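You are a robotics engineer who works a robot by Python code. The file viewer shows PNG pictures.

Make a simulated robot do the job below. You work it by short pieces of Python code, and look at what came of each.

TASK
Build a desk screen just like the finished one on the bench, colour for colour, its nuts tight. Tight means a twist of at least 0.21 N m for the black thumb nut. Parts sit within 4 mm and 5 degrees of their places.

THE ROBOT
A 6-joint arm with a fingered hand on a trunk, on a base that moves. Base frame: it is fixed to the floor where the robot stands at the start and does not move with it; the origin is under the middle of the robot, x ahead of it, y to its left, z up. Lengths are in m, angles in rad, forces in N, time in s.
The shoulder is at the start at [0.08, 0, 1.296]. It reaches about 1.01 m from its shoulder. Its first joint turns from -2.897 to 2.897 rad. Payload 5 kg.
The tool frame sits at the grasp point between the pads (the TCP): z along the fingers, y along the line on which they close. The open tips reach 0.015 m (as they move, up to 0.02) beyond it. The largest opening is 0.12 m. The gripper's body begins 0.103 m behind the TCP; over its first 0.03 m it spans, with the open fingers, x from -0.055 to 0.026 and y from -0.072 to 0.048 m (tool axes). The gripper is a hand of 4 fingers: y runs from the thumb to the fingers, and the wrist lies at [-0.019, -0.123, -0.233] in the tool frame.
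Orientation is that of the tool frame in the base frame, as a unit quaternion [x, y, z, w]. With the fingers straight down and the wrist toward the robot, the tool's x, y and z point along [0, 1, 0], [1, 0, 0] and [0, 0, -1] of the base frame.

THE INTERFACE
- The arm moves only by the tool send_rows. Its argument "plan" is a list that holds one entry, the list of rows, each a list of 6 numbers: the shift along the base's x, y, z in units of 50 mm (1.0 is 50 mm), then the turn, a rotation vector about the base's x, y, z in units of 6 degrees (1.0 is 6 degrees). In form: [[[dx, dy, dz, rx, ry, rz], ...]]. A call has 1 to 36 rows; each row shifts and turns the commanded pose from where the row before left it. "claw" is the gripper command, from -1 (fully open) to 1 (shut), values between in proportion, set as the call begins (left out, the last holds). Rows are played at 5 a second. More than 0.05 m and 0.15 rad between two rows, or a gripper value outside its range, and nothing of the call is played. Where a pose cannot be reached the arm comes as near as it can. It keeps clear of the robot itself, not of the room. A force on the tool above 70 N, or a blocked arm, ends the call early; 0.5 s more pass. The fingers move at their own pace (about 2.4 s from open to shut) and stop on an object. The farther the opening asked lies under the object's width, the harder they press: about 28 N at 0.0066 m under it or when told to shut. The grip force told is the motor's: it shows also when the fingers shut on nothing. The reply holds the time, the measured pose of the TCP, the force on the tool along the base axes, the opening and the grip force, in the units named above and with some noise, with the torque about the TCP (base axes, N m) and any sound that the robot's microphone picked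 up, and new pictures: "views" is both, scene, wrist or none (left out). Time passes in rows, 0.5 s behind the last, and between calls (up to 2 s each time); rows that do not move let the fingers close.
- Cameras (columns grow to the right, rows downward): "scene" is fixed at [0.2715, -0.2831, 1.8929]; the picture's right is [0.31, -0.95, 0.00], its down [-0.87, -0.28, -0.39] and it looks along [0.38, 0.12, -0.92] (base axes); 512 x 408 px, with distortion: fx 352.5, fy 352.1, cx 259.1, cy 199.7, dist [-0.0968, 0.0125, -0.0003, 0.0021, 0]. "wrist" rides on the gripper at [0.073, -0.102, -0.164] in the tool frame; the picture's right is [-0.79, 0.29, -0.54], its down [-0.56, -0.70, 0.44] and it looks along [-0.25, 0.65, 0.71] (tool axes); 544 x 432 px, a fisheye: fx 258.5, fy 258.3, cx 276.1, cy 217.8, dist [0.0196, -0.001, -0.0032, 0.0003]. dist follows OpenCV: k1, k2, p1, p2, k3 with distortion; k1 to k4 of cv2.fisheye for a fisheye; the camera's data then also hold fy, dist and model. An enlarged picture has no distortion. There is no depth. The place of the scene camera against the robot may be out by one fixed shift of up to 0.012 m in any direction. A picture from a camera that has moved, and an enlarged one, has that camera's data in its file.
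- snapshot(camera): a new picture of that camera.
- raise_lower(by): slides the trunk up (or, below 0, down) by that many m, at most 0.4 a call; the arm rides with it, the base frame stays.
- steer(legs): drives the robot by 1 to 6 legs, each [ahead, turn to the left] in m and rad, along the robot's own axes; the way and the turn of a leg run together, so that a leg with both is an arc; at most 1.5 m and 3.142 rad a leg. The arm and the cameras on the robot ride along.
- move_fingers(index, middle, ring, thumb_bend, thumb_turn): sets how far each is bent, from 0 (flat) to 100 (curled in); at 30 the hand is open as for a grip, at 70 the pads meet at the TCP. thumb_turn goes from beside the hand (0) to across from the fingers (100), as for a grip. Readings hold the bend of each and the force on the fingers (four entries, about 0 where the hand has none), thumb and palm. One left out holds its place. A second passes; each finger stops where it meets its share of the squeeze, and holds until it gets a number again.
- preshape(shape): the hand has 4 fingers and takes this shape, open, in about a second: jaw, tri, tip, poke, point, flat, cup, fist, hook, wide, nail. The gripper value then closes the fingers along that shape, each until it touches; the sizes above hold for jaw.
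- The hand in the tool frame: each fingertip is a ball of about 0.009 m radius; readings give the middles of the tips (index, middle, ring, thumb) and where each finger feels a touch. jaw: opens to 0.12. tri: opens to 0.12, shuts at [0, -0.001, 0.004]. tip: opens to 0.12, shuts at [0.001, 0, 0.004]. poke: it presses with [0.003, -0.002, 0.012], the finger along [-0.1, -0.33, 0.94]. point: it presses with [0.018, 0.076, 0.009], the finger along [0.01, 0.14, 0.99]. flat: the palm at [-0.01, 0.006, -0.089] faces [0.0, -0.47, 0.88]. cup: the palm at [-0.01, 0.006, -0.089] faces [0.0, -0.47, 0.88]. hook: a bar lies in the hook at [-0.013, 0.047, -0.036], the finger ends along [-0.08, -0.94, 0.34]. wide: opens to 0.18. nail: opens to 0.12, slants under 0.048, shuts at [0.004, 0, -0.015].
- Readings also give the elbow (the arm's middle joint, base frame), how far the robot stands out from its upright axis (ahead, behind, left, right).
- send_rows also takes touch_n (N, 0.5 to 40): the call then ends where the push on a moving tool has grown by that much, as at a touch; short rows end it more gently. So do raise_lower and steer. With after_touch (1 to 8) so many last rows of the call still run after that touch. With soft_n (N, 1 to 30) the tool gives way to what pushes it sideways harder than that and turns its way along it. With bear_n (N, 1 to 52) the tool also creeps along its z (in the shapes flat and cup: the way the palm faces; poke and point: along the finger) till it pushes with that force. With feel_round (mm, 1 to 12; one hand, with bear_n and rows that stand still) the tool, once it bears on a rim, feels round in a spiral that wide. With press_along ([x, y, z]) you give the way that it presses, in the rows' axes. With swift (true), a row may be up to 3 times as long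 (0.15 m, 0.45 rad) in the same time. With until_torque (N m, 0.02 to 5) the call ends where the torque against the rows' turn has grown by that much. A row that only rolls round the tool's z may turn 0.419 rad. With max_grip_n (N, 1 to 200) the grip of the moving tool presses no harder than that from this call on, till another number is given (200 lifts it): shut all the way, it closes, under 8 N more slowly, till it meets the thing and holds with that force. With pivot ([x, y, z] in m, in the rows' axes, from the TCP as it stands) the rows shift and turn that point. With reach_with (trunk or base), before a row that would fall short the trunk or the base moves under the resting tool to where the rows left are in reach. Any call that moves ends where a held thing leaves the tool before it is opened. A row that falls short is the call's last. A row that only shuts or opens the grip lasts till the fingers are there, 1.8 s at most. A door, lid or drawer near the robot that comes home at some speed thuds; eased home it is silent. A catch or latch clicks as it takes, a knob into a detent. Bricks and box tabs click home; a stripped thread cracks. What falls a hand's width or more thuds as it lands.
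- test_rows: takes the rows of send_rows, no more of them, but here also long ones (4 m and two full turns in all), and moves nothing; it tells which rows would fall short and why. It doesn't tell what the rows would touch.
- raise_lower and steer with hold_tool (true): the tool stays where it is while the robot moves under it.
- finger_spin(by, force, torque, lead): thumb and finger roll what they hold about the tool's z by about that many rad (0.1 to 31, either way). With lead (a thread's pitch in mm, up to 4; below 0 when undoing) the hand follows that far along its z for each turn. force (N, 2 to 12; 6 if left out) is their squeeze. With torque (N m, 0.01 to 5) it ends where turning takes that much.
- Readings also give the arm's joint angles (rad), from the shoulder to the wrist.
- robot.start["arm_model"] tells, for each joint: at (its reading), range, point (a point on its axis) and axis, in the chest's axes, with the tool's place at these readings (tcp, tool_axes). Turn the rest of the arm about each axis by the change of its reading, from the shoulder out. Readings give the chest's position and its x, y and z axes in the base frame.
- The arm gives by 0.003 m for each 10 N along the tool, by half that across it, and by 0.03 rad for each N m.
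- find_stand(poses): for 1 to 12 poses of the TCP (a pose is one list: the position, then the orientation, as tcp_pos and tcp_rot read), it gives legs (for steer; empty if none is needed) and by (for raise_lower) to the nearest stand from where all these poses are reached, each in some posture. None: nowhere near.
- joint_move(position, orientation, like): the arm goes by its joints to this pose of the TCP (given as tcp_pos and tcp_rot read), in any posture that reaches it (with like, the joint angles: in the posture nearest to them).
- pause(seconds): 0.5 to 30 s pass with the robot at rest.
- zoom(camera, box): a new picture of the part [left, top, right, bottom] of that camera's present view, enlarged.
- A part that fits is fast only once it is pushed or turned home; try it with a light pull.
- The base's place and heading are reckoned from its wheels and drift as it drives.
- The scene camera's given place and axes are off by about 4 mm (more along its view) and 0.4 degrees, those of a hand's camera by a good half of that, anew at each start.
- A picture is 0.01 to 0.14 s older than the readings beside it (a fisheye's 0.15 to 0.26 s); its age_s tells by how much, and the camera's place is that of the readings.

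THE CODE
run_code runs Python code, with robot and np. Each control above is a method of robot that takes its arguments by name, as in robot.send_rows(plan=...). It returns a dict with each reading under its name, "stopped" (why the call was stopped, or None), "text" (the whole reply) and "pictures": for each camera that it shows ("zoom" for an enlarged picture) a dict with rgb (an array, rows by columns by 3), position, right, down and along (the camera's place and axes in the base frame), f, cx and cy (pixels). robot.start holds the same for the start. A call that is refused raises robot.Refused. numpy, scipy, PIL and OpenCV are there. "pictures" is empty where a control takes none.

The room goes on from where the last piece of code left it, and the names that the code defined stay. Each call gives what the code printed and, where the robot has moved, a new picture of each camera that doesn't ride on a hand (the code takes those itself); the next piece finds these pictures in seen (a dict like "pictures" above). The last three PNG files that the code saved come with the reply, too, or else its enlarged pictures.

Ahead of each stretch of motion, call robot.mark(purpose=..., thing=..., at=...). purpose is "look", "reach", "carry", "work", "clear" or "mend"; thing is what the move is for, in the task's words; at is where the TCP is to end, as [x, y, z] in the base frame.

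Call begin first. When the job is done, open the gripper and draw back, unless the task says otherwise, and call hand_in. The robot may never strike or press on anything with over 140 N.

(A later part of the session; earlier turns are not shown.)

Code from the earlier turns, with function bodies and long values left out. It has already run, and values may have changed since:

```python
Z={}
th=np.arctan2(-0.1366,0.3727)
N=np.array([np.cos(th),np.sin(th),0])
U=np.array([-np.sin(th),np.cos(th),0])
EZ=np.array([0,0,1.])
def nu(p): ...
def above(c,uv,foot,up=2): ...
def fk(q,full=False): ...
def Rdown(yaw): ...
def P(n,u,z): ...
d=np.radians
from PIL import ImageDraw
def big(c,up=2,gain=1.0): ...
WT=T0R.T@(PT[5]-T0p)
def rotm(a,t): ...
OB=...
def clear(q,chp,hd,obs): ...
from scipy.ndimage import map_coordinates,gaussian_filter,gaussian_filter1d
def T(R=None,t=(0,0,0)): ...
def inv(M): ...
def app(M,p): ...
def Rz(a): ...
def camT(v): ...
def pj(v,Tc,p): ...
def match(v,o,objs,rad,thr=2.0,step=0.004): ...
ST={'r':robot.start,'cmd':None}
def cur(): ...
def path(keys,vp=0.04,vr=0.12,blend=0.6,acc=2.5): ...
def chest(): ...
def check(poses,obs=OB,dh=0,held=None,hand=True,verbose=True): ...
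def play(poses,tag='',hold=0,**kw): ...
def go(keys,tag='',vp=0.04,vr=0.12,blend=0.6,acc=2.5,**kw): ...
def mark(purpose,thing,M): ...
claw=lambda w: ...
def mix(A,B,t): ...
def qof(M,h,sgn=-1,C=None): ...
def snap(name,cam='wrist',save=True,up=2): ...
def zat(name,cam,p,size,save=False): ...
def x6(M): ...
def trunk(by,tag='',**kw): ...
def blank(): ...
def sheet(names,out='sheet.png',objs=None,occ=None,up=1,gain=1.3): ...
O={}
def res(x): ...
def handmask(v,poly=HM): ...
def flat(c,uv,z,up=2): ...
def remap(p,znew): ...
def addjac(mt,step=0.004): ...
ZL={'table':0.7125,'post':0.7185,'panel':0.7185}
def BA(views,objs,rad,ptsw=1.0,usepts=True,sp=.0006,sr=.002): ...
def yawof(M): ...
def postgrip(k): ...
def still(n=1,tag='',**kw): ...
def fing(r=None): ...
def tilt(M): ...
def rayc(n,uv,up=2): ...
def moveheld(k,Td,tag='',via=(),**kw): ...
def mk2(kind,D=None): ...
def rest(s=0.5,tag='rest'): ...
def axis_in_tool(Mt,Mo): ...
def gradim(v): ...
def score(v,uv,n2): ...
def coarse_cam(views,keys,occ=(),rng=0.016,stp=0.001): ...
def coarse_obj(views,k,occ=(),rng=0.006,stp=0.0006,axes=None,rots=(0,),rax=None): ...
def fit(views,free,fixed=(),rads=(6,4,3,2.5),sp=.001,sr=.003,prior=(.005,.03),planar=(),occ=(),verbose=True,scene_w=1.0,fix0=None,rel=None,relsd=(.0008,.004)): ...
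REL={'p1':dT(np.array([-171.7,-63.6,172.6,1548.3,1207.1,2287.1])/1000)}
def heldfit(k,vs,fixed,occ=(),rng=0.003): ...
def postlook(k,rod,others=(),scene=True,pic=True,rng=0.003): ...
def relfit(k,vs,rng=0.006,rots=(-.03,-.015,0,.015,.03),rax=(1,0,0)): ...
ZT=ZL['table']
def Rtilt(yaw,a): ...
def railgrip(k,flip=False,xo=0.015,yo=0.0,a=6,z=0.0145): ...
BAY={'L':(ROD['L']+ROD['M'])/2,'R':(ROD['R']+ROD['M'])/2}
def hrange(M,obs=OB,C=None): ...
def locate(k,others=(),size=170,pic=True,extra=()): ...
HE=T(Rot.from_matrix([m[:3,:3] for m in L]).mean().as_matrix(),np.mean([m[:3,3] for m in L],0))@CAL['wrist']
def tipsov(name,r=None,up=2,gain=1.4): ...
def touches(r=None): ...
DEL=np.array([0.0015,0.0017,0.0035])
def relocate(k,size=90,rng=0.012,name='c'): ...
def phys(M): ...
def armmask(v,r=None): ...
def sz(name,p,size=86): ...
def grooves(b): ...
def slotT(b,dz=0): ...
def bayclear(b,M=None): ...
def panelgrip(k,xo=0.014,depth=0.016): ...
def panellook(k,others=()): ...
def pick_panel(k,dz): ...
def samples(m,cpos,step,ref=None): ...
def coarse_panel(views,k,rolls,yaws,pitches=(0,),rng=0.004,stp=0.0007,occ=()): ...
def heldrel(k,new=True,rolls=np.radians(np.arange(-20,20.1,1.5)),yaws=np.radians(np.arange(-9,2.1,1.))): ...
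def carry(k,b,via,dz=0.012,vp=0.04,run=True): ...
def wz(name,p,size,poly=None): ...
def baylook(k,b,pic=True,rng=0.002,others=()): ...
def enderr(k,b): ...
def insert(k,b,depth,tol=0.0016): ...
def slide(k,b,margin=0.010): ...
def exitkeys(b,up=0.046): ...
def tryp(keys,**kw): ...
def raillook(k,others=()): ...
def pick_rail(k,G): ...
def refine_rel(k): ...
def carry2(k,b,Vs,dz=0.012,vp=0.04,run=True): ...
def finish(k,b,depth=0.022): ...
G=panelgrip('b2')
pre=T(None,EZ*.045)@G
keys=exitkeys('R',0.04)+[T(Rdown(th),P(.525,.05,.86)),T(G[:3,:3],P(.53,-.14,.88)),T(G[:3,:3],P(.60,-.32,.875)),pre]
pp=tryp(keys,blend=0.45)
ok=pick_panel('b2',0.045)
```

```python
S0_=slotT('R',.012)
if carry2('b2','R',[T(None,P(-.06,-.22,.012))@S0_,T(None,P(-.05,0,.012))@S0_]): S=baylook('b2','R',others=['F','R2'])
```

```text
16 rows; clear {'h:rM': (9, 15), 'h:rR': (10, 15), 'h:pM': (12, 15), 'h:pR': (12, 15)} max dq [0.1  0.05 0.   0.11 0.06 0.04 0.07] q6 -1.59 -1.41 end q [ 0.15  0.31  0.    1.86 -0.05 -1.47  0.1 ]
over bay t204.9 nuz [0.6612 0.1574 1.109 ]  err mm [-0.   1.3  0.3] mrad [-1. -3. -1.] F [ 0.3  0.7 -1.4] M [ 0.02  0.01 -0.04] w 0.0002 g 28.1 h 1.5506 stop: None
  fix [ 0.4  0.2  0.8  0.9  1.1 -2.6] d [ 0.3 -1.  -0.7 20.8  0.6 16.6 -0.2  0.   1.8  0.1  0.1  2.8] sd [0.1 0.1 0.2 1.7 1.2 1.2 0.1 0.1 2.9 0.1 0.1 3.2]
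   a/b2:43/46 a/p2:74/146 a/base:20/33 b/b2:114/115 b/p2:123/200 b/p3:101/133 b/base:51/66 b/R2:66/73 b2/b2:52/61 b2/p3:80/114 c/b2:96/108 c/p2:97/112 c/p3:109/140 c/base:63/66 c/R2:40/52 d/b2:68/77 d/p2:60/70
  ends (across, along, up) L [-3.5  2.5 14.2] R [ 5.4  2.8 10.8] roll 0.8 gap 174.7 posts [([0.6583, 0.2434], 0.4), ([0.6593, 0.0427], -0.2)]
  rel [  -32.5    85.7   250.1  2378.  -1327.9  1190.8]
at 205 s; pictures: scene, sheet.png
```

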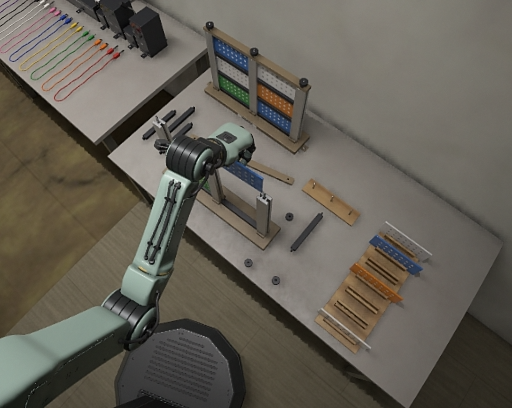

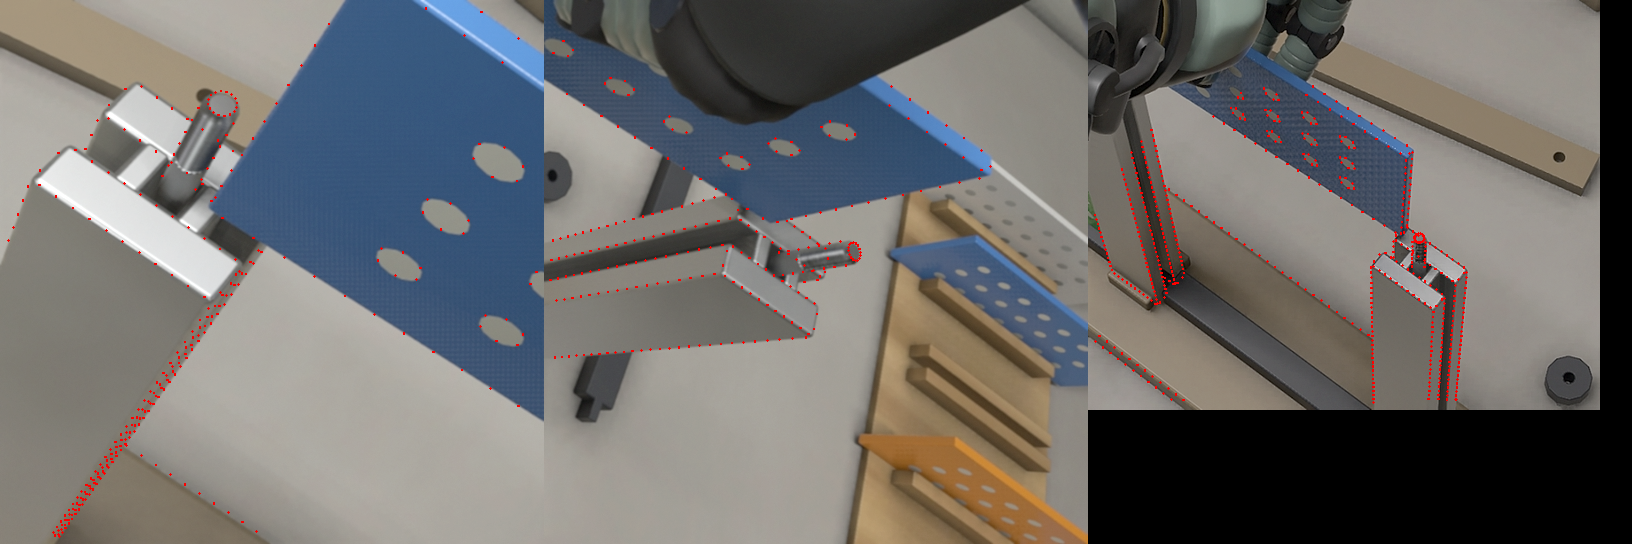

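```python
ok=finish('b2','R',0.025)
```

```text
align t205.9 nuz [0.6598 0.1551 1.0991]  err mm [-0.1  0.4 -0.5] mrad [-1. -3.  2.] F [ 1.5  0.5 -1.2] M [ 0.03 -0.02 -0.04] w 0.0002 g 27.8 h 1.5506 stop: None
  ends (across, along, up) L [0.4 0.8 2.6] R [0.3 0.8 2.7] roll -0.1 gap 174.6 posts [([0.6582, 0.2434], 0.5), ([0.6593, 0.0427], -0.5)]
  rel [  -32.5    85.7   249.9  2378.1 -1327.3  1192.1]
enter t207.7 nuz [0.6605 0.1543 1.0726]  err mm [0.9 0.4 0.7] mrad [-2. -4.  1.] F [-0.1  0.9 -0.4] M [ 0.03 -0.03  0.02] w 0.0002 g 27.2 h 1.5506 stop: None
   ff [20.0, 2.0, 4.0, 0.0, 26.0, 0.0] bend [70.0, 70.0, 71.0, 68.0, 100.0] tips [[9.0, 5.2, 4.4], [-13.8, 6.3, 4.4], [-37.0, 3.6, 0.1], [-0.1, -12.1, 2.9]] ['touch: [[0.0094, -0.0004, 0.0048], [-0.0127, -0.0006, 0.0052], [-0.0349, -0.0011, -0.0009], [-0.0005, -0.006, 0.0037]]']
  hand clear (np.float64(34.3), np.float64(39.9))
slide t211.1 nuz [0.6596 0.1543 0.8348]  err mm [-0.1  0.4  1.1] mrad [ 1. -4.  1.] F [ 0.4 -0.5 -0.7] M [ 0.02 -0.    0.  ] w 0.0002 g 28.2 h 1.3155 stop: None
seat t212.6 nuz [0.6604 0.1549 0.8231]  F [-0.1  0.1  1.1] M [0.01 0.   0.01] w 0.0002 g 28.3 h 1.3154 stop: stopped in row 5: the force on the tool changed by as much as was asked; the commanded pose now lies on the row's line, as far along as the tool got
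  above its place by -0.6 mm
done True
at 213 s; pictures: scene, none.png, sheet.png
```

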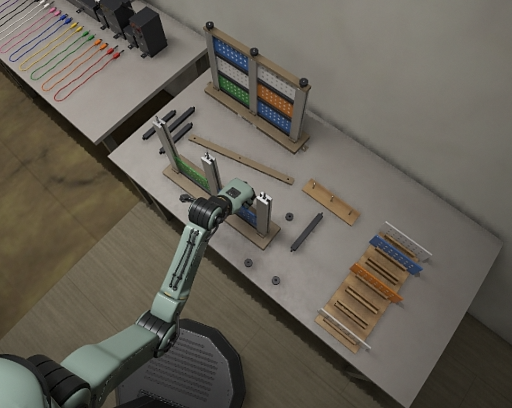

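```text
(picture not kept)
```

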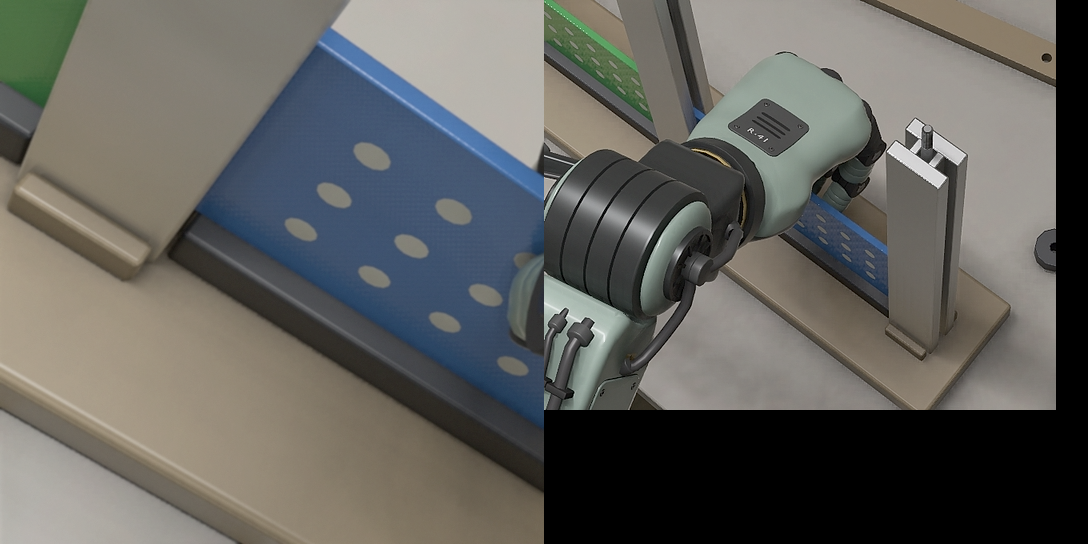

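```python
zat('e','scene',P(.52,.3,ZT),170)
v=Z['e'];g=v['rgb'].astype(float).mean(2);E=[]
for u_ in np.arange(0.0,0.62,0.06):
    ns=np.arange(.49,.56,.0003);uv=pj(v,camT(v),np.array([P(n_,u_,ZT) for n_ in ns]));pr=map_coordinates(g,[uv[:,1],uv[:,0]],order=1,mode='nearest')
    E.append((round(u_,2),round(ns[np.argmax(np.gradient(gaussian_filter1d(pr,2)))],4)))
print(E)
OB['panR']=([.655,.06,.7],[.662,.225,.835]);OB['panL']=([.655,.26,.7],[.662,.425,.835])
def bargrip(xo,a=6,b=-2,z=0.015):
    M=O['bar']['T'];yw=np.arctan2(M[1,0],M[0,0]);R=Rdown(yw)
    return phys(T(Rtilt(yw,d(a))@rotm([1,0,0],d(b)),np.r_[M[:2,3],ZT+z]+R[:,0]*xo))
for xo in(-.045,-.05,-.055,-.06):
    G=bargrip(xo);q=qof(G,1.13);print(xo,nu(G[:3,3]),q.round(2),clear(q,np.r_[chest()[:2,3],1.13],0,OB),nu(app(G,WT)))
G=bargrip(-.055);pre=T(None,EZ*.225)@G;c=cur()
keys=[T(None,EZ*.06)@c,T(c[:3,:3],P(.72,.162,.96)),T(mix(c[:3,:3],G[:3,:3],.6),P(.81,.185,.965)),pre]
pp=tryp(keys,blend=0.5)
check([pre],dh=0);
for dz in(.06,.12,.185):check([T(None,-EZ*dz)@pre],dh=-dz)
check([G],dh=-.185);
```

```text
[(np.float64(0.0), np.float64(0.5047)), (np.float64(0.06), np.float64(0.5068)), (np.float64(0.12), np.float64(0.5089)), (np.float64(0.18), np.float64(0.5149)), (np.float64(0.24), np.float64(0.5164)), (np.float64(0.3), np.float64(0.5155)), (np.float64(0.36), np.float64(0.5176)), (np.float64(0.42), np.float64(0.5203)), (np.float64(0.48), np.float64(0.5221)), (np.float64(0.54), np.float64(0.5245)), (np.float64(0.6), np.float64(0.5263))]
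-0.045 [0.8457 0.2467 0.7354] [ 0.12  0.86  0.    1.02  0.07 -1.2   0.07] (np.float64(0.005411615831655871), 'pM') [0.7257 0.1786 0.9606]
-0.05 [0.8466 0.2418 0.7354] [ 0.13  0.86  0.    1.02  0.07 -1.2   0.06] (np.float64(0.0101063371698129), 'pM') [0.7266 0.1737 0.9606]
-0.055 [0.8476 0.2369 0.7354] [ 0.14  0.86  0.    1.02  0.08 -1.2   0.05] (np.float64(0.014804294813623296), 'pM') [0.7276 0.1688 0.9606]
-0.06 [0.8486 0.232  0.7354] [ 0.15  0.86  0.    1.02  0.08 -1.2   0.04] (np.float64(0.019504860151533708), 'pM') [0.7286 0.1639 0.9606]
10 rows; clear {'rM': (36, 5), 'h:rM': (56, 0), 'rR': (50, 3), 'h:rR': (52, 0), 'pM': (51, 3), 'h:pM': (40, 0), 'pR': (36, 2), 'h:pR': (36, 0), 'h:panR': (13, 0)} max dq [0.02 0.09 0.   0.18 0.05 0.09 0.02] q6 -1.57 -1.29 end q [ 0.14  0.89  0.    1.08  0.07 -1.29  0.06]
1 rows; clear {} max dq  q6 -1.29 -1.29 end q [ 0.14  0.89  0.    1.08  0.07 -1.29  0.06]
1 rows; clear {'rM': (45, 0), 'pM': (45, 0)} max dq  q6 -1.29 -1.29 end q [ 0.14  0.89  0.    1.08  0.07 -1.29  0.06]
1 rows; clear {'rM': (32, 0), 'rR': (55, 0), 'pM': (21, 0), 'pR': (38, 0)} max dq  q6 -1.29 -1.29 end q [ 0.14  0.89  0.    1.08  0.07 -1.29  0.06]
1 rows; clear {'h:table': (42, 0), 'rM': (32, 0), 'rR': (55, 0), 'pM': (15, 0), 'pR': (37, 0)} max dq  q6 -1.29 -1.29 end q [ 0.14  0.89  0.    1.08  0.07 -1.29  0.06]
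1 rows; clear {'h:table': (2, 0), 'rM': (32, 0), 'rR': (55, 0), 'pM': (15, 0), 'pR': (37, 0), 'panR': (58, 0)} max dq  q6 -1.2 -1.2 end q [ 0.14  0.86  0.    1.02  0.08 -1.2   0.05]
at 213 s; pictures: scene, 403_zoom.png
```

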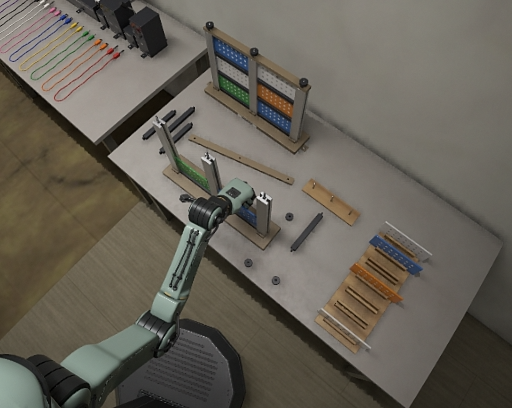

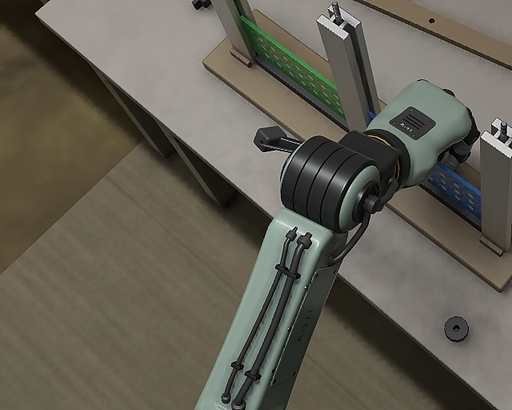

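```python
G=bargrip(-.052);pre=T(None,EZ*.225)@G;c=cur()
keys=[T(None,EZ*.06)@c,T(c[:3,:3],P(.72,.162,.96)),T(mix(c[:3,:3],G[:3,:3],.6),P(.81,.185,.965)),pre]
pp=tryp(keys,blend=0.5)
if pp:
    mark('clear','blue panel',keys[0]);still(1,'open',claw=claw(0.046))
    mark('reach','top bar',G);r=play(pp,'to bar')
    r=trunk(-0.19,'down')
    ST['wv']=snap('v',save=False);M=O['bar']['T'].copy()
    wz('a',app(M,[0,.06,.01]),170);sz('c',app(M,[0,-.12,.01]),110);sz('d',P(.68,.2,.97),86)
    x=coarse_cam(['a'],['bar']);fit(['a','c'],[],[],planar=['bar'],fix0=x,prior=(.001,.005))
    Mt=camT('a')@inv(HE)@T(None,DEL);print(x6(inv(M)@O['bar']['T']),(app(inv(Mt)@O['bar']['T'],[0,-.052,.006])*1000).round(1))
    sheet(['a','c','d'],objs=[O['bar']])
```

```text
10 rows; clear {'rM': (36, 5), 'h:rM': (56, 0), 'rR': (50, 3), 'h:rR': (52, 0), 'pM': (51, 3), 'h:pM': (40, 0), 'pR': (36, 2), 'h:pR': (36, 0), 'h:panR': (13, 0)} max dq [0.02 0.1  0.   0.18 0.05 0.09 0.02] q6 -1.57 -1.29 end q [ 0.13  0.89  0.    1.08  0.07 -1.29  0.06]
open t214.6 nuz [0.6605 0.1549 0.8228]  F [-0.3  0.8  0.3] M [ 0.02 -0.02 -0.02] w 0.0455 g 0.1 h 1.3155 stop: None
to bar t217.1 nuz [0.8468 0.2395 0.9624]  err mm [-0.2 -0.3  2. ] mrad [-6.  2. -5.] F [-0.3  0.2 -0.1] M [-0.    0.01 -0.03] w 0.0456 g 0.1 h 1.3155 stop: None
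down t220.0 nuz [0.8464 0.24   0.773 ]  err mm [-0.6  0.2  2.6] mrad [-4. -2. -4.] F [-0.2  0.2 -0.6] M [ 0.    0.   -0.01] w 0.0456 g 0.0 h 1.1252 stop: None
  fix [ 0.   1.3  0.9 -3.2  1.  -1.1] d [-0.1 -0.3  0.4] sd [0.4 0.2 2.1]
   a/bar:87/93 c/bar:78/80
[-0.1 -0.3  0.   0.   0.   0.4] [-3.8 -1.9 45.9]
at 220 s; pictures: scene, sheet.png
```

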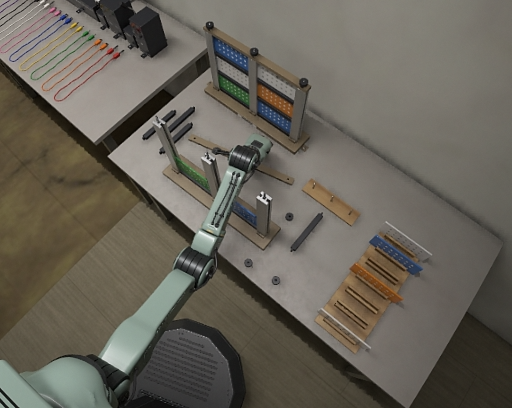

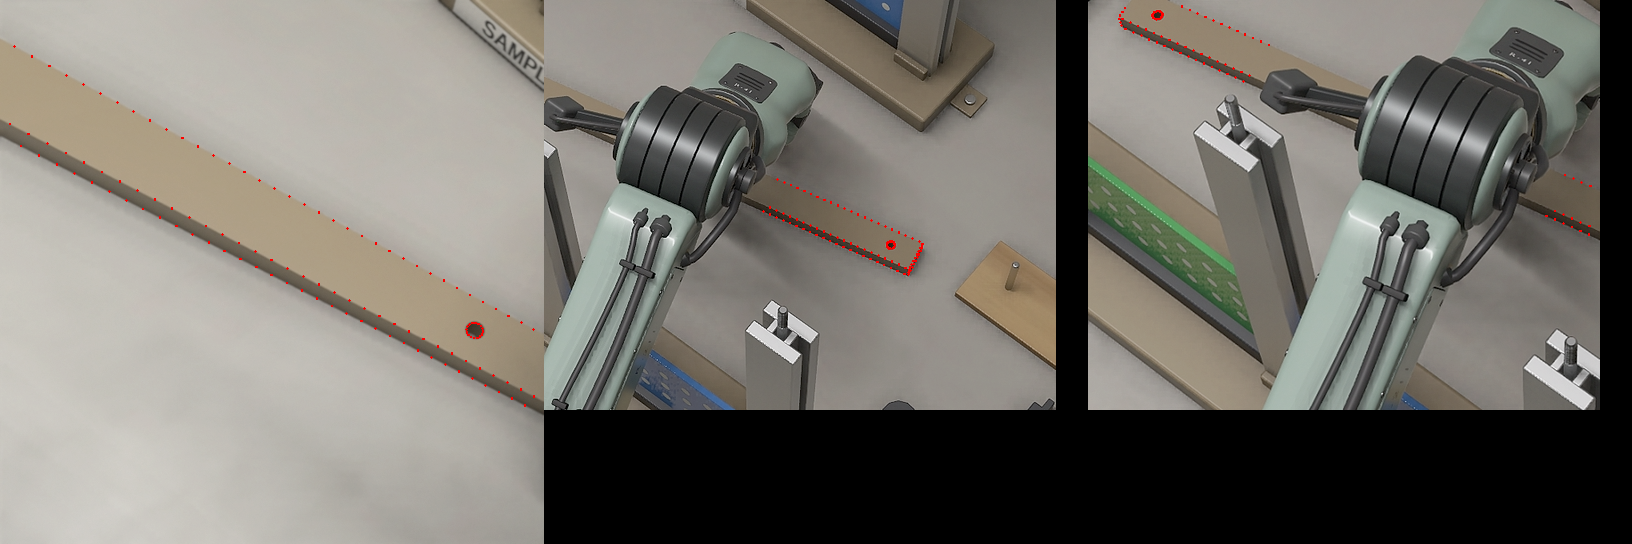

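```python
O['bar']['c']=np.array([0,-.052,.006])
r=go([T(None,-EZ*.003-N*.001)@G],'down',vp=0.006,acc=1,touch_n=4);fing()
ST['wv']=snap('v',save=False);M=O['bar']['T'];wz('a',app(M,[0,.04,.01]),170)
x=coarse_cam(['a'],['bar'],rng=0.02);fit(['a'],[],['bar'],fix0=x,verbose=False);mt=match(Z['a'],O['bar'],[O['bar']],2.5)
Mt=camT('a')@inv(HE)@T(None,DEL);t=app(inv(Mt)@M,[0,-.052,.006])*1000;print(t.round(1),len(mt['pl']),mt['tot'])
if abs(t[1])<5 and len(mt['pl'])>0.7*mt['tot'] and cur()[2,3]<0.74:
    REL['bar']=inv(camT('a'))@M
    r=still(3,'grip',claw=1.0);fing()
    mark('carry','top bar',P(.55,.22,.736))
    r=go([T(None,EZ*.014)@cur()],'lift',vp=0.005,acc=1,hold=2);fing()
ST['wv']=snap('v',save=False);wz('a',app(M,[0,.06,.02]),200);sz('c',app(M,[0,0,.01]),150);sheet(['a','c'],objs=[O['bar']])
```

```text
down t222.7 nuz [0.846  0.2386 0.7378]  F [0.1 0.8 0.4] M [-0.02  0.02 -0.02] w 0.0452 g 0.1 h 1.1251 stop: stopped in row 8: the force on the tool changed by as much as was asked; the commanded pose now lies on the row's line, as far along as the tool got
   ff [0.1, 0.1, 0.0, 0.0, 0.5, 0.1] bend [55.0, 55.0, 55.0, 55.0, 100.0] tips [[8.7, 31.1, 5.2], [-14.2, 31.5, 4.8], [-35.7, 33.1, -0.3], [0.4, -33.1, 4.0]] ['touch: [-, -, -, [-0.0067, -0.0357, 0.0149]]']
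[-0.4 -0.4  9.4] 79 79
grip t224.6 nuz [0.8458 0.2387 0.7374]  F [-0.  -0.2 -0.2] M [ 0.02 -0.02  0.1 ] w 0.0194 g 28.0 h 1.1252 stop: None
   ff [16.0, 7.1, 3.4, 0.0, 26.6, 0.0] bend [64.0, 64.0, 65.0, 62.0, 100.0] tips [[6.9, 18.0, 4.2], [-15.6, 18.0, 3.5], [-36.6, 18.1, 0.0], [1.4, -20.2, 2.6]] ['touch: [[0.0063, 0.0137, 0.004], [-0.0142, 0.0116, 0.0045], [-0.0359, 0.011, 0.0009], [-0.0003, -0.0134, 0.003]]']
lift t225.9 nuz [0.8457 0.2388 0.7493]  err mm [-0.2  0.2 -2.1] mrad [-4. -2. -1.] F [ 0.6  0.7 -2.1] M [0.01 0.01 0.  ] w 0.0196 g 27.5 h 1.1252 stop: None
   ff [14.3, 6.8, 2.7, 0.1, 24.8, 0.1] bend [64.0, 64.0, 65.0, 62.0, 100.0] tips [[7.4, 18.4, 5.4], [-15.6, 18.0, 3.5], [-36.1, 17.3, -0.6], [1.4, -20.2, 2.6]] ['touch: [[0.0065, 0.0132, 0.006], [-0.0147, 0.0118, 0.0044], [-0.035, 0.0104, -0.0001], [0.0013, -0.0141, 0.0038]]']
at 226 s; pictures: scene, sheet.png
```

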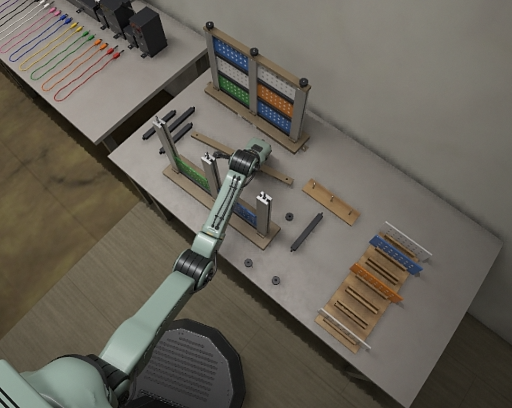

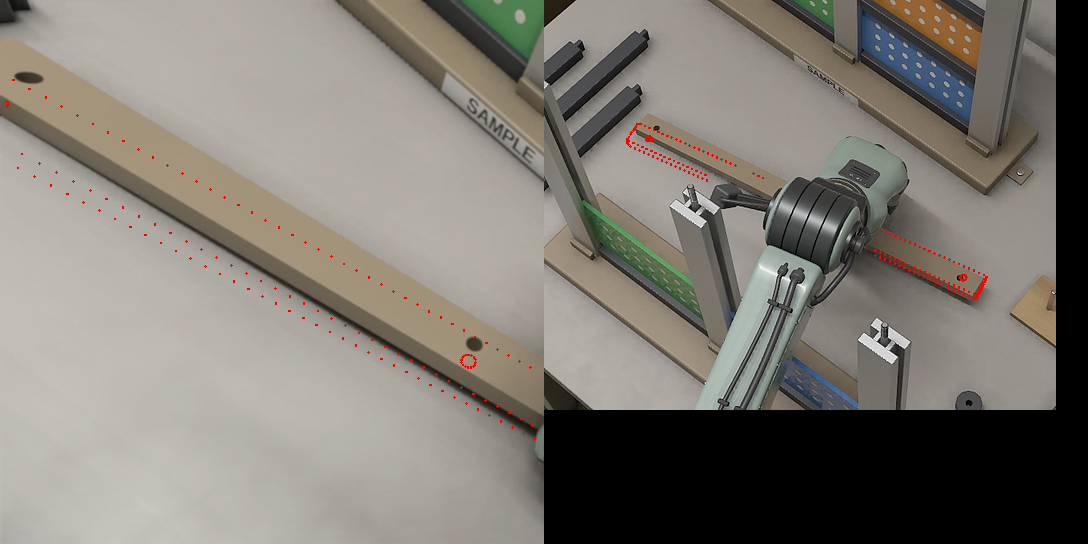

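```python
def barrel(pitches=np.radians(np.arange(-6,1.1,.5)),yaws=np.radians(np.arange(-4,1.1,.5)),pic=True,new=True):
    k='bar'
    ST['wv']=snap('v',save=False);M=camT(ST['wv'])@REL[k]
    wz('a',app(M,[0,.12,.01]),170);wz('b',app(M,[0,-.17,.01]),110);sz('c',app(M,[0,.13,.01]),100);sz('d',app(M,[0,-.15,.01]),100);O[k]['T']=M
    coarse_panel(['a','b','c','d'],k,[0],yaws,pitches=pitches,rng=0.003,stp=0.0007)
    fit(['a','b','c','d'],[k],[],rads=(8,5,4,2.5),prior=(.002,.03),occ=['p1','p2','p3']);REL[k]=inv(camT('a'))@O[k]['T'];M=O[k]['T']
    print('  ends',nu(app(M,[0,.22,0])),nu(app(M,[0,-.22,0])),'yaw',yawof(M).round(1),'tilt',tilt(M),x6(REL[k]))
    if pic:sheet(['a','b','c','d'],objs=[O[k]])
    else:blank()
barrel(pic=False)
r=trunk(0.04,'lift');rest();fing();barrel()
```

```text
fix [ 1.2  1.1  1.1 -2.   3.9 -1.2] d [ -0.7   0.1   0.6 -14.6  41.1  -9. ] sd [0.4 0.3 0.8 2.1 7.3 1.1]
   a/bar:116/134 b/bar:42/53 c/bar:68/74 d/bar:73/79
  ends [0.8115 0.5098 0.7184] [0.8673 0.0739 0.7399] yaw 7.2 tilt [1.8  3.04] [  -55.7    23.9   209.4  2288.7 -1332.5  1045.7]
lift t227.1 nuz [0.8456 0.2394 0.7856]  F [ 0.5 -0.8  0. ] M [0.02 0.02 0.03] w 0.0026 g 0.0 h 1.1623 stop: the held thing left the tool; the commanded pose is now the measured one
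    ['stopped: the held thing left the tool; the commanded pose is now the measured one']
rest t227.6 nuz [0.8455 0.2395 0.7858]  F [-0.6 -0.5  0.5] M [-0.02  0.02  0.  ] w 0.0 g 27.9 h 1.1623 stop: None
   ff [0.1, 0.1, 0.1, 0.0, 0.0, 0.0] bend [70.0, 71.0, 71.0, 70.0, 100.0] tips [[5.9, 7.4, 4.7], [-14.2, 4.2, 3.0], [-35.9, 4.9, 1.5], [-0.9, -3.4, 1.4]] []
  fix [ 0.3  0.1  0.2  0.1  0.4 -0.8] d [-0.2  0.7  0.2 -5.9 -0.1 -8. ] sd [ 0.6  1.2  0.9  7.8 18.8  4.7]
   a/bar:13/100 b/bar:5/58 c/bar:19/69 d/bar:4/76
  ends [0.8064 0.5121 0.7436] [0.868  0.078  0.7804] yaw 7.9 tilt [1.53 5.05] [  -60.2    26.    209.7  2255.9 -1352.9  1012.6]
at 228 s; pictures: scene, none.png, sheet.png
```

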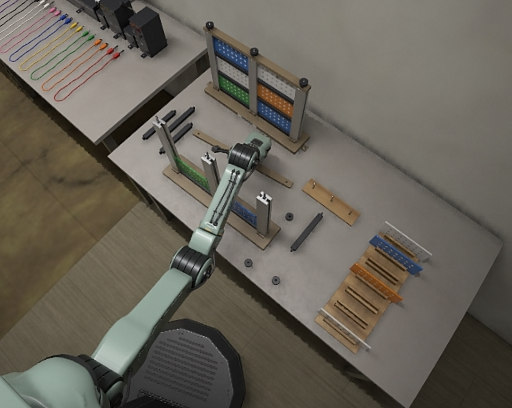

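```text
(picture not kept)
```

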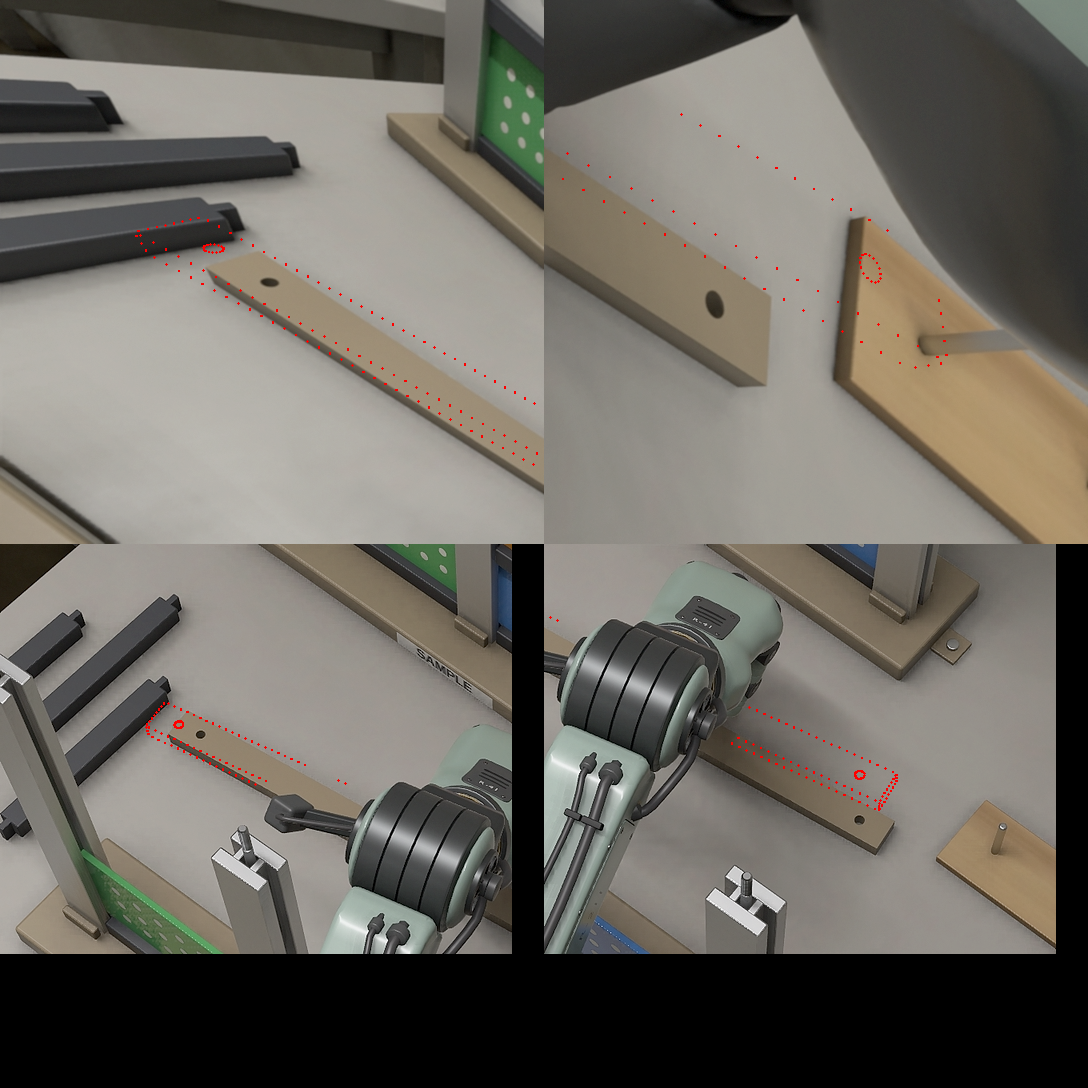

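```python
O['bar']['T']=T(Rz(th+d(7)),P(.838,.291,ZT))
coarse_obj(['c','d'],'bar',rng=0.014,stp=0.001,axes=(N,U),rots=np.radians(np.arange(-4,4.1,.4)))
fit(['a','b','c','d'],[],[],planar=['bar'],occ=['p1','p2','p3']);M=O['bar']['T']
print(nu(M[:3,3]),yawof(M),'ends',nu(app(M,[0,.2228,0])),nu(app(M,[0,-.2228,0])))
print('holder',[nu(flat('posts',uv,ZL['post'])) for uv in [(154,469),(580,778),(659,679),(217,400)]])
sz('e',P(.64,-.35,.74),86);big('e',gain=1.3).save('sheet.png')
print('wrist b holder',[nu(flat('b',uv,ZL['post'],1)) for uv in[(306,381),(321,217)]],'pin',nu(flat('b',(381,345),ZL['post'],1)))
```

```text
fix [-0.1  1.   1.3 -2.1  0.9 -0.8] d [-0.3  0.3 -0.8] sd [0.1 0.2 0.6]
   a/bar:100/100 b/bar:48/54 c/bar:59/59 d/bar:80/82
[0.8447 0.2923 0.7166] 5.756161312246105 ends [0.8224 0.514  0.7166] [0.8671 0.0706 0.7166]
holder [array([0.8773, 0.0326, 0.7242]), array([ 0.8702, -0.1869,  0.7242]), array([ 0.9278, -0.1897,  0.7242]), array([0.9213, 0.03  , 0.7242])]
wrist b holder [array([0.8762, 0.0333, 0.7242]), array([0.9356, 0.0313, 0.7242])] pin [0.9067 0.001  0.7242]
at 228 s; pictures: sheet.png
```

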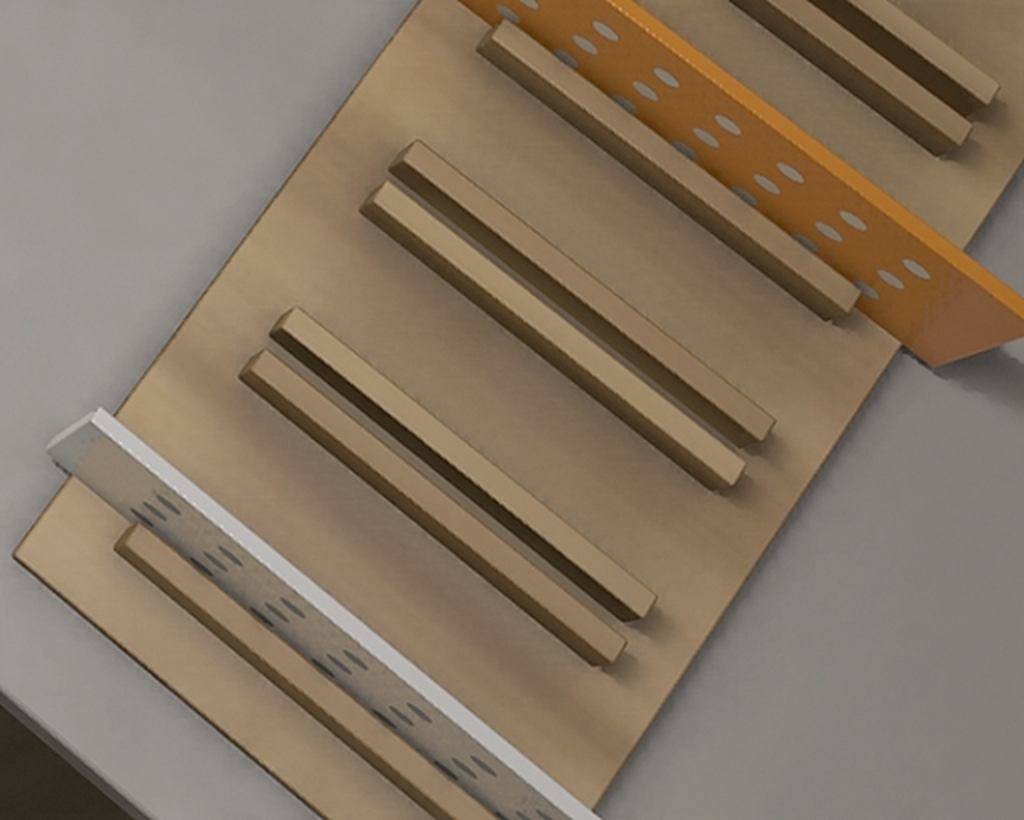

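```python
for bot,top in[((239,374),(249,367)),((269,334),(279,325)),((360,209),(372,200))]:
    f=flat('e',bot,ZL['panel']);o_,d_=rayc('e',top);t=((f[:2]-o_[:2])@d_[:2])/(d_[:2]@d_[:2]);print(nu(f),nu(o_+t*d_))
print([nu(flat('e',uv,0.740)) for uv in[(249,367),(265,349),(279,325),(296,307),(613,663),(657,598)]])
print([nu(flat('v1e',uv,0.740,1)) for uv in[(172,233),(176,218)]],[nu(flat('wC',uv,ZL['panel'])) for uv in[(768,797),(768,760)]],[above('wC',uv,flat('wC',b_,ZL['panel']))[0][2] for uv,b_ in[((812,800),(768,797)),((812,766),(768,760))]])
Mb=O['bar']['T'].copy()
Mn=T(Rz(th+d(8)),P(.860,.238,ZT));print('new ends',nu(app(Mn,[0,.2228,0])),nu(app(Mn,[0,-.2228,0])))
for M_,xo in[(Mb,-.052),(Mn,-.052),(Mn,0.0),(Mn,0.004)]:
    O['bar']['T']=M_;G=bargrip(xo,b=-0.7);q=qof(G,1.162);print(nu(G[:3,3]),q.round(2),clear(q,np.r_[chest()[:2,3],1.162],0,OB))
O['bar']['T']=Mb
```

```text
[ 0.6042 -0.289   0.7242] [ 0.6043 -0.2888  0.7391]
[ 0.6187 -0.2897  0.7242] [ 0.619  -0.2892  0.7397]
[ 0.6643 -0.2914  0.7242] [ 0.6644 -0.2913  0.7398]
[array([ 0.6041, -0.2887,  0.74  ]), array([ 0.611 , -0.2896,  0.74  ]), array([ 0.6189, -0.2891,  0.74  ]), array([ 0.626 , -0.2902,  0.74  ]), array([ 0.5996, -0.4095,  0.74  ]), array([ 0.6215, -0.4104,  0.74  ])]
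[array([ 0.6603, -0.275 ,  0.74  ]), array([ 0.6767, -0.2797,  0.74  ])] [array([ 0.6669, -0.2918,  0.7242]), array([ 0.6821, -0.293 ,  0.7242])] [np.float64(0.7431311429342281), np.float64(0.7431418173646408)]
new ends [0.829  0.4586 0.7166] [0.891  0.0174 0.7166]
[0.8484 0.2385 0.7354] [ 0.12  0.85  0.    0.96  0.   -1.14  0.17] (np.float64(0.0025855036959434655), 'pM')
[0.8658 0.1844 0.7354] [ 0.21  0.88  0.    0.9   0.09 -1.12  0.03] (np.float64(-0.0032796611815992804), 'pR')
[0.8585 0.2359 0.7354] [ 0.13  0.89  0.    0.88  0.04 -1.1   0.11] (np.float64(0.013731179402777717), 'pM')
[0.858  0.2398 0.7354] [ 0.13  0.89  0.    0.88  0.03 -1.1   0.12] (np.float64(0.010196540006914175), 'pM')
at 228 s; pictures: none, as the robot has not moved
```

```python
yw=th+d(9.5);R=Rdown(yw);pc=app(Mb,[0,-.055,0]);G=phys(T(Rtilt(yw,d(6)),np.r_[pc[:2],ZT+.015]))
print(nu(G[:3,3]),clear(qof(G,1.162),np.r_[chest()[:2,3],1.162],0,OB))
mark('mend','top bar',G)
r=go([T(None,EZ*.022)@G],'open',vp=0.01,acc=1,claw=claw(0.048))
r=go([T(None,-EZ*.003)@G],'down',vp=0.005,acc=1,touch_n=5);fing()
ST['wv']=snap('v',save=False);M=O['bar']['T'];wz('a',app(M,[0,.04,.01]),170)
x=coarse_cam(['a'],['bar'],rng=0.02);fit(['a'],[],['bar'],fix0=x,verbose=False);mt=match(Z['a'],O['bar'],[O['bar']],2.5)
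Mt=camT('a')@inv(HE)@T(None,DEL);t=app(inv(Mt)@M,[0,-.055,.006])*1000;print(t.round(1),len(mt['pl']),mt['tot'])
if abs(t[1])<5 and len(mt['pl'])>0.7*mt['tot'] and cur()[2,3]<0.74:
    REL['bar']=inv(camT('a'))@M;O['bar']['c']=np.array([0,-.055,.006])
    r=still(3,'grip',claw=1.0,max_grip_n=12);fing()
    c=cur();pv=app(M,[0,.2228,0]);D=T(None,pv)@T(rotm(M[:3,0],d(-2.0)))@T(None,-pv)
    print('lift of TCP',(app(D,c[:3,3])-c[:3,3])*1000)
    r=go([D@c],'tip up',vp=0.004,acc=1,hold=2);fing()
    barrel(pitches=np.radians(np.arange(-1.5,1.6,.5)),yaws=np.radians(np.arange(-3,3.1,.5)))
```

```text
[0.8489 0.2354 0.7354] (np.float64(0.014338280853729256), 'pM')
open t228.9 nuz [0.8495 0.2347 0.7562]  err mm [ 0.7 -0.7 -1.2] mrad [ 1. -6.  1.] F [-0.  -0.2 -0.5] M [-0.02 -0.04  0.01] w 0.0482 g 0.0 h 1.1623 stop: None
down t230.3 nuz [0.8494 0.2351 0.7362]  err mm [ 0.5 -0.4  3.8] mrad [-1. -5.  2.] F [0.3 1.3 4.6] M [-0.05 -0.15 -0.02] w 0.0482 g 0.0 h 1.1619 stop: None
   ff [0.0, 4.8, 0.0, 0.0, 0.1, 0.0] bend [54.0, 55.0, 54.0, 54.0, 100.0] tips [[8.0, 33.4, 4.6], [-13.4, 31.3, 4.6], [-35.3, 33.6, 0.6], [-0.2, -34.3, 3.2]] ['touch: [-, [-0.02, 0.0294, 0.0137], -, -]']
[ 0.4 -2.5  9.3] 85 85
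grip t232.4 nuz [0.8493 0.2349 0.736 ]  err mm [ 0.5 -0.5  3.6] mrad [-0. -3.  2.] F [ 0.4 -0.4  4.6] M [-0.03 -0.11  0.04] w 0.0194 g 11.6 h 1.1618 stop: None
   ff [5.6, 4.7, 1.2, 0.0, 8.7, 0.1] bend [65.0, 66.0, 67.0, 61.0, 100.0] tips [[7.7, 16.0, 4.9], [-14.3, 16.1, 4.0], [-36.3, 14.1, -0.1], [-0.2, -24.9, 4.1]] ['touch: [[0.0078, 0.0101, 0.005], [-0.0182, 0.0115, 0.0113], [-0.036, 0.0075, -0.0003], [0.0, -0.0167, 0.0039]]']
lift of TCP [0.1794 0.7    9.7558]
tip up t233.8 nuz [0.8479 0.235  0.7413]  err mm [-0.9 -1.1 -0.9] mrad [-0.  4.  4.] F [-0.5  0.2 -1.5] M [0.02 0.01 0.01] w 0.0166 g 12.1 h 1.163 stop: None
   ff [7.4, 2.8, 1.2, 0.0, 11.8, 0.1] bend [65.0, 66.0, 68.0, 61.0, 100.0] tips [[7.8, 16.3, 5.1], [-13.1, 14.5, 5.0], [-36.6, 13.3, -0.1], [-0.2, -24.9, 4.1]] ['touch: [[0.0083, 0.0097, 0.0051], [-0.014, 0.0079, 0.0051], [-0.0363, 0.006, 0.0003], [-0.0004, -0.017, 0.0037]]']
  fix [ 1.  -0.1  0.8  1.   1.7 -1.3] d [-0.1  0.   1.8  1.7 12.2  1.9] sd [0.4 0.3 0.8 2.1 7.5 1.1]
   a/bar:119/125 b/bar:44/55 c/bar:70/71 d/bar:75/80
  ends [0.823  0.5105 0.7172] [0.8608 0.0722 0.7241] yaw 4.9 tilt [1.   0.99] [  -57.7    21.3   205.6  2391.  -1308.5  1039.9]
at 234 s; pictures: scene, sheet.png
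```

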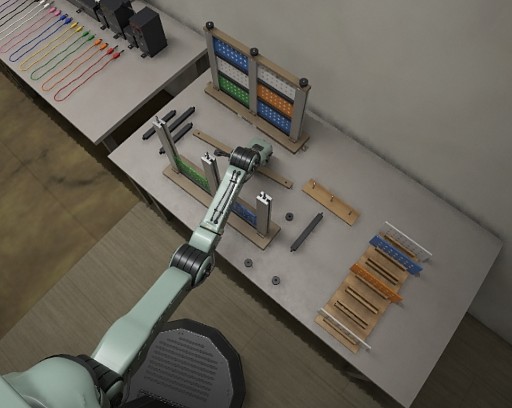

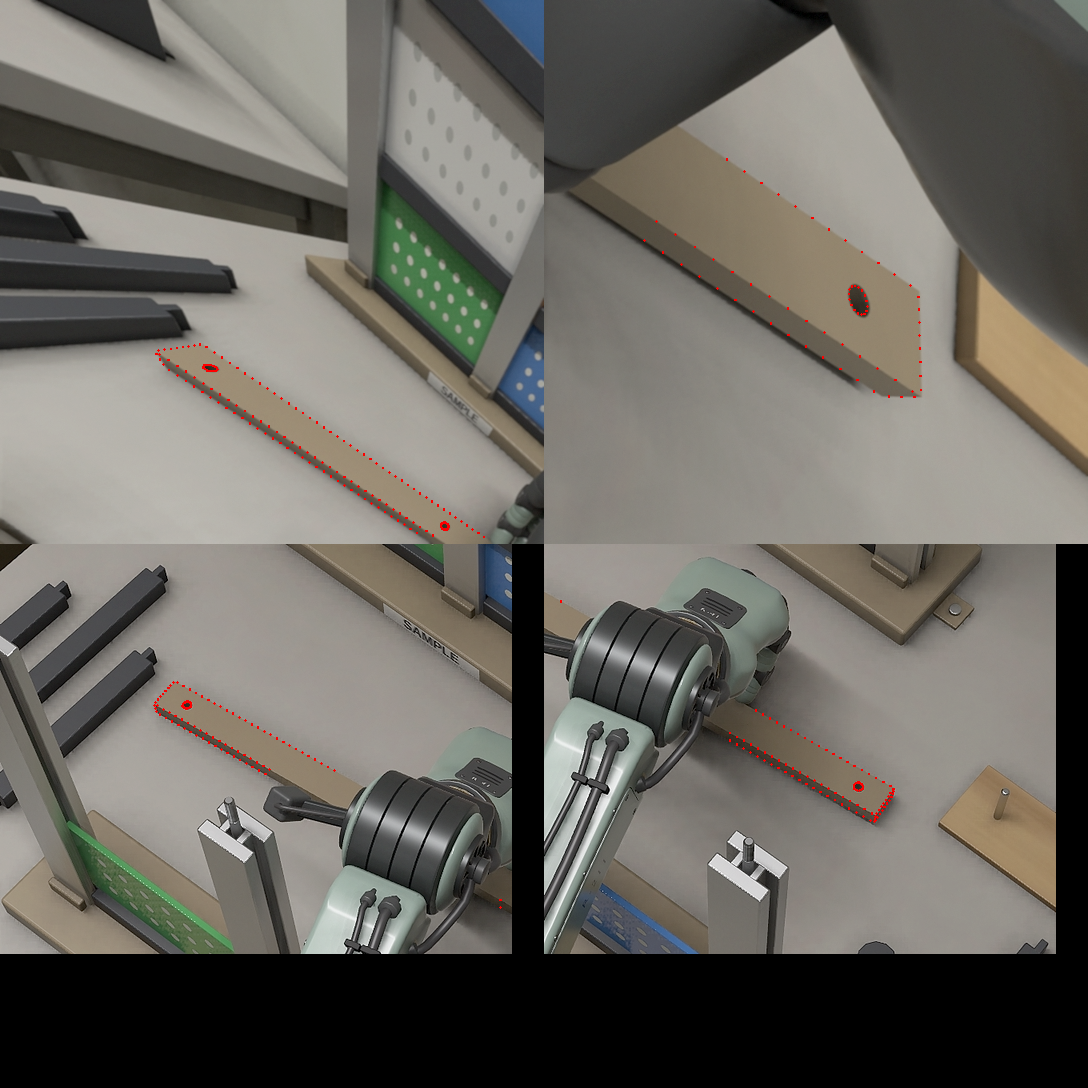

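```python
M=O['bar']['T'];c=cur()
pv=app(M,[0,.2228,0]);D1=T(None,pv)@T(rotm(M[:3,0],d(-0.8)))@T(None,-pv);M1=D1@M
eR=app(M1,[0,-.2228,0]);tg=P(.890,.0215,eR[2]);D2=T(None,tg)@T(Rz(d(7.8-yawof(M))))@T(None,-eR)
K=[D1@c,D2@D1@c];pp=path([c]+K,vp=0.008,vr=0.02,blend=0.4,acc=1);check(pp);print(nu(app(D2@M1,[0,.2228,0])),nu(app(D2@M1,[0,-.2228,0])),nu(app(K[1],WT)))
```

```text
8 rows; clear {'h:table': (12, 0), 'h:sample': (54, 7), 'rM': (23, 0), 'rR': (16, 7), 'pM': (6, 0), 'pR': (0, 7)} max dq [0.01 0.01 0.   0.02 0.01 0.01 0.02] q6 -1.17 -1.13 end q [ 0.2   0.92  0.    0.85  0.09 -1.13 -0.06]
[0.8293 0.4627 0.7171] [0.89   0.0215 0.7304] [0.757  0.1296 0.978 ]
at 234 s; pictures: none, as the robot has not moved
```

```python
r=ST['r'];q=np.array(r['joint angles']);_,_,pts=fk(q,True);C=chest();e_,w_=app(C,pts[3]),app(C,pts[5]);p5=app(C,pts[4])
sz('e',w_+(p5-w_)*.35,86);im=big('e',gain=1.4);dr=ImageDraw.Draw(im);v=Z['e']
ax=(w_-p5)/np.linalg.norm(w_-p5);sd=np.cross(ax,EZ);sd/=np.linalg.norm(sd);upv=np.cross(sd,ax)
for t in(0.05,0.10,0.15):
    for hw,col in((.03,'red'),(.04,'cyan')):
        Pq=np.array([w_-ax*t+sd*a*hw+upv*b*hw for a,b in((1,1),(1,-1),(-1,-1),(-1,1),(1,1))]);uv=(pj(v,camT(v),Pq)+.5)*2-.5;dr.line([tuple(x) for x in uv],fill=col)
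im.save('sheet.png');print(nu(w_),nu(p5),q)
```

```text
[0.7356 0.1794 0.9735] [0.5166 0.1288 0.9198] [ 0.124  0.876  0.     0.93   0.024 -1.162  0.079]
at 234 s; pictures: sheet.png
```

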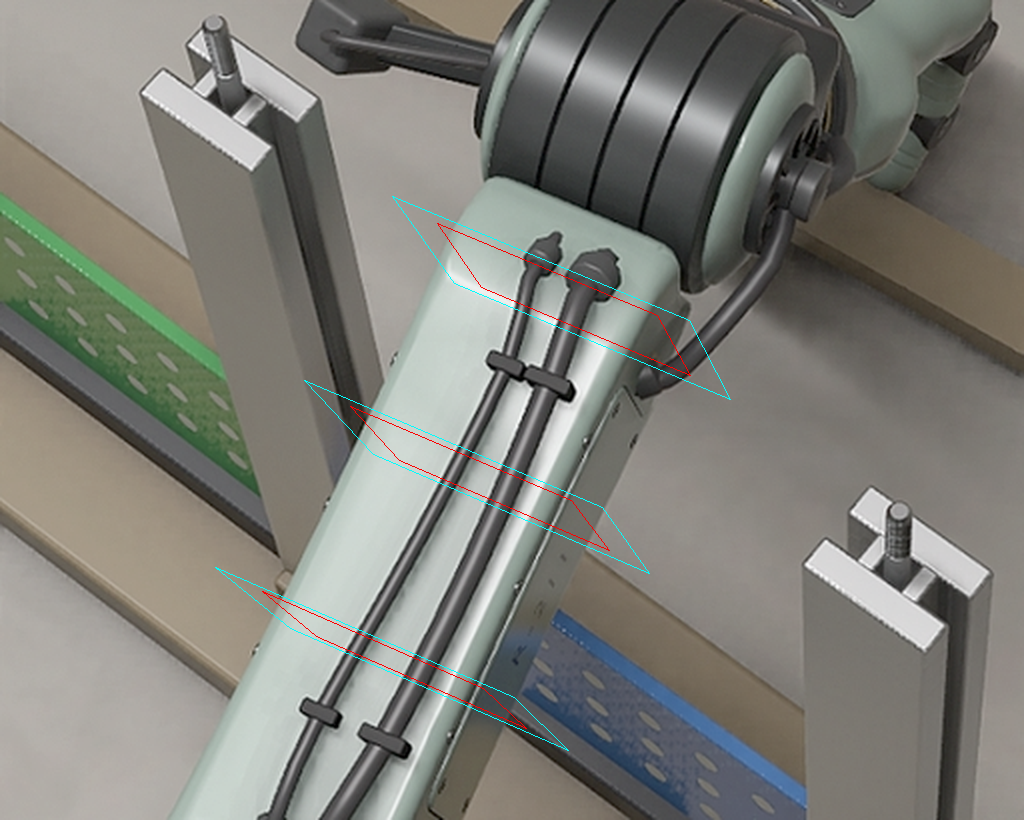

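```python
mark('mend','top bar',K[1])
r=play(pp,'slide bar',hold=2);fing()
barrel(pitches=np.radians(np.arange(-1.5,1.6,.5)),yaws=np.radians(np.arange(-3,3.1,.5)))
```

```text
slide bar t235.9 nuz [0.8698 0.1879 0.7457]  err mm [ 0.5  0.3 -0.4] mrad [ 2.  4. -1.] F [ 0.2  1.1 -2.3] M [ 0.02  0.01 -0.01] w 0.0165 g 11.9 h 1.163 stop: None
   ff [7.5, 2.9, 1.4, 0.1, 11.9, 0.1] bend [65.0, 66.0, 68.0, 61.0, 100.0] tips [[7.8, 16.3, 5.1], [-13.1, 14.5, 5.0], [-36.6, 13.3, -0.1], [-0.2, -24.9, 4.1]] ['touch: [[0.0082, 0.0096, 0.0049], [-0.0138, 0.0086, 0.0042], [-0.0362, 0.0058, 0.0009], [-0.0002, -0.0171, 0.0035]]']
  fix [ 0.4  0.2  0.3  0.   1.3 -2.6] d [ 0.4 -0.2 -0.  -4.2  1.8 -0.4] sd [0.4 0.2 0.8 2.1 8.1 1.2]
   a/bar:109/124 b/bar:44/55 c/bar:67/70 d/bar:72/74
  ends [0.8315 0.4609 0.7177] [0.8891 0.025  0.7316] yaw 7.5 tilt [1.01 1.96] [  -57.8    21.3   205.6  2388.8 -1305.9  1040.3]
at 236 s; pictures: scene, sheet.png
```

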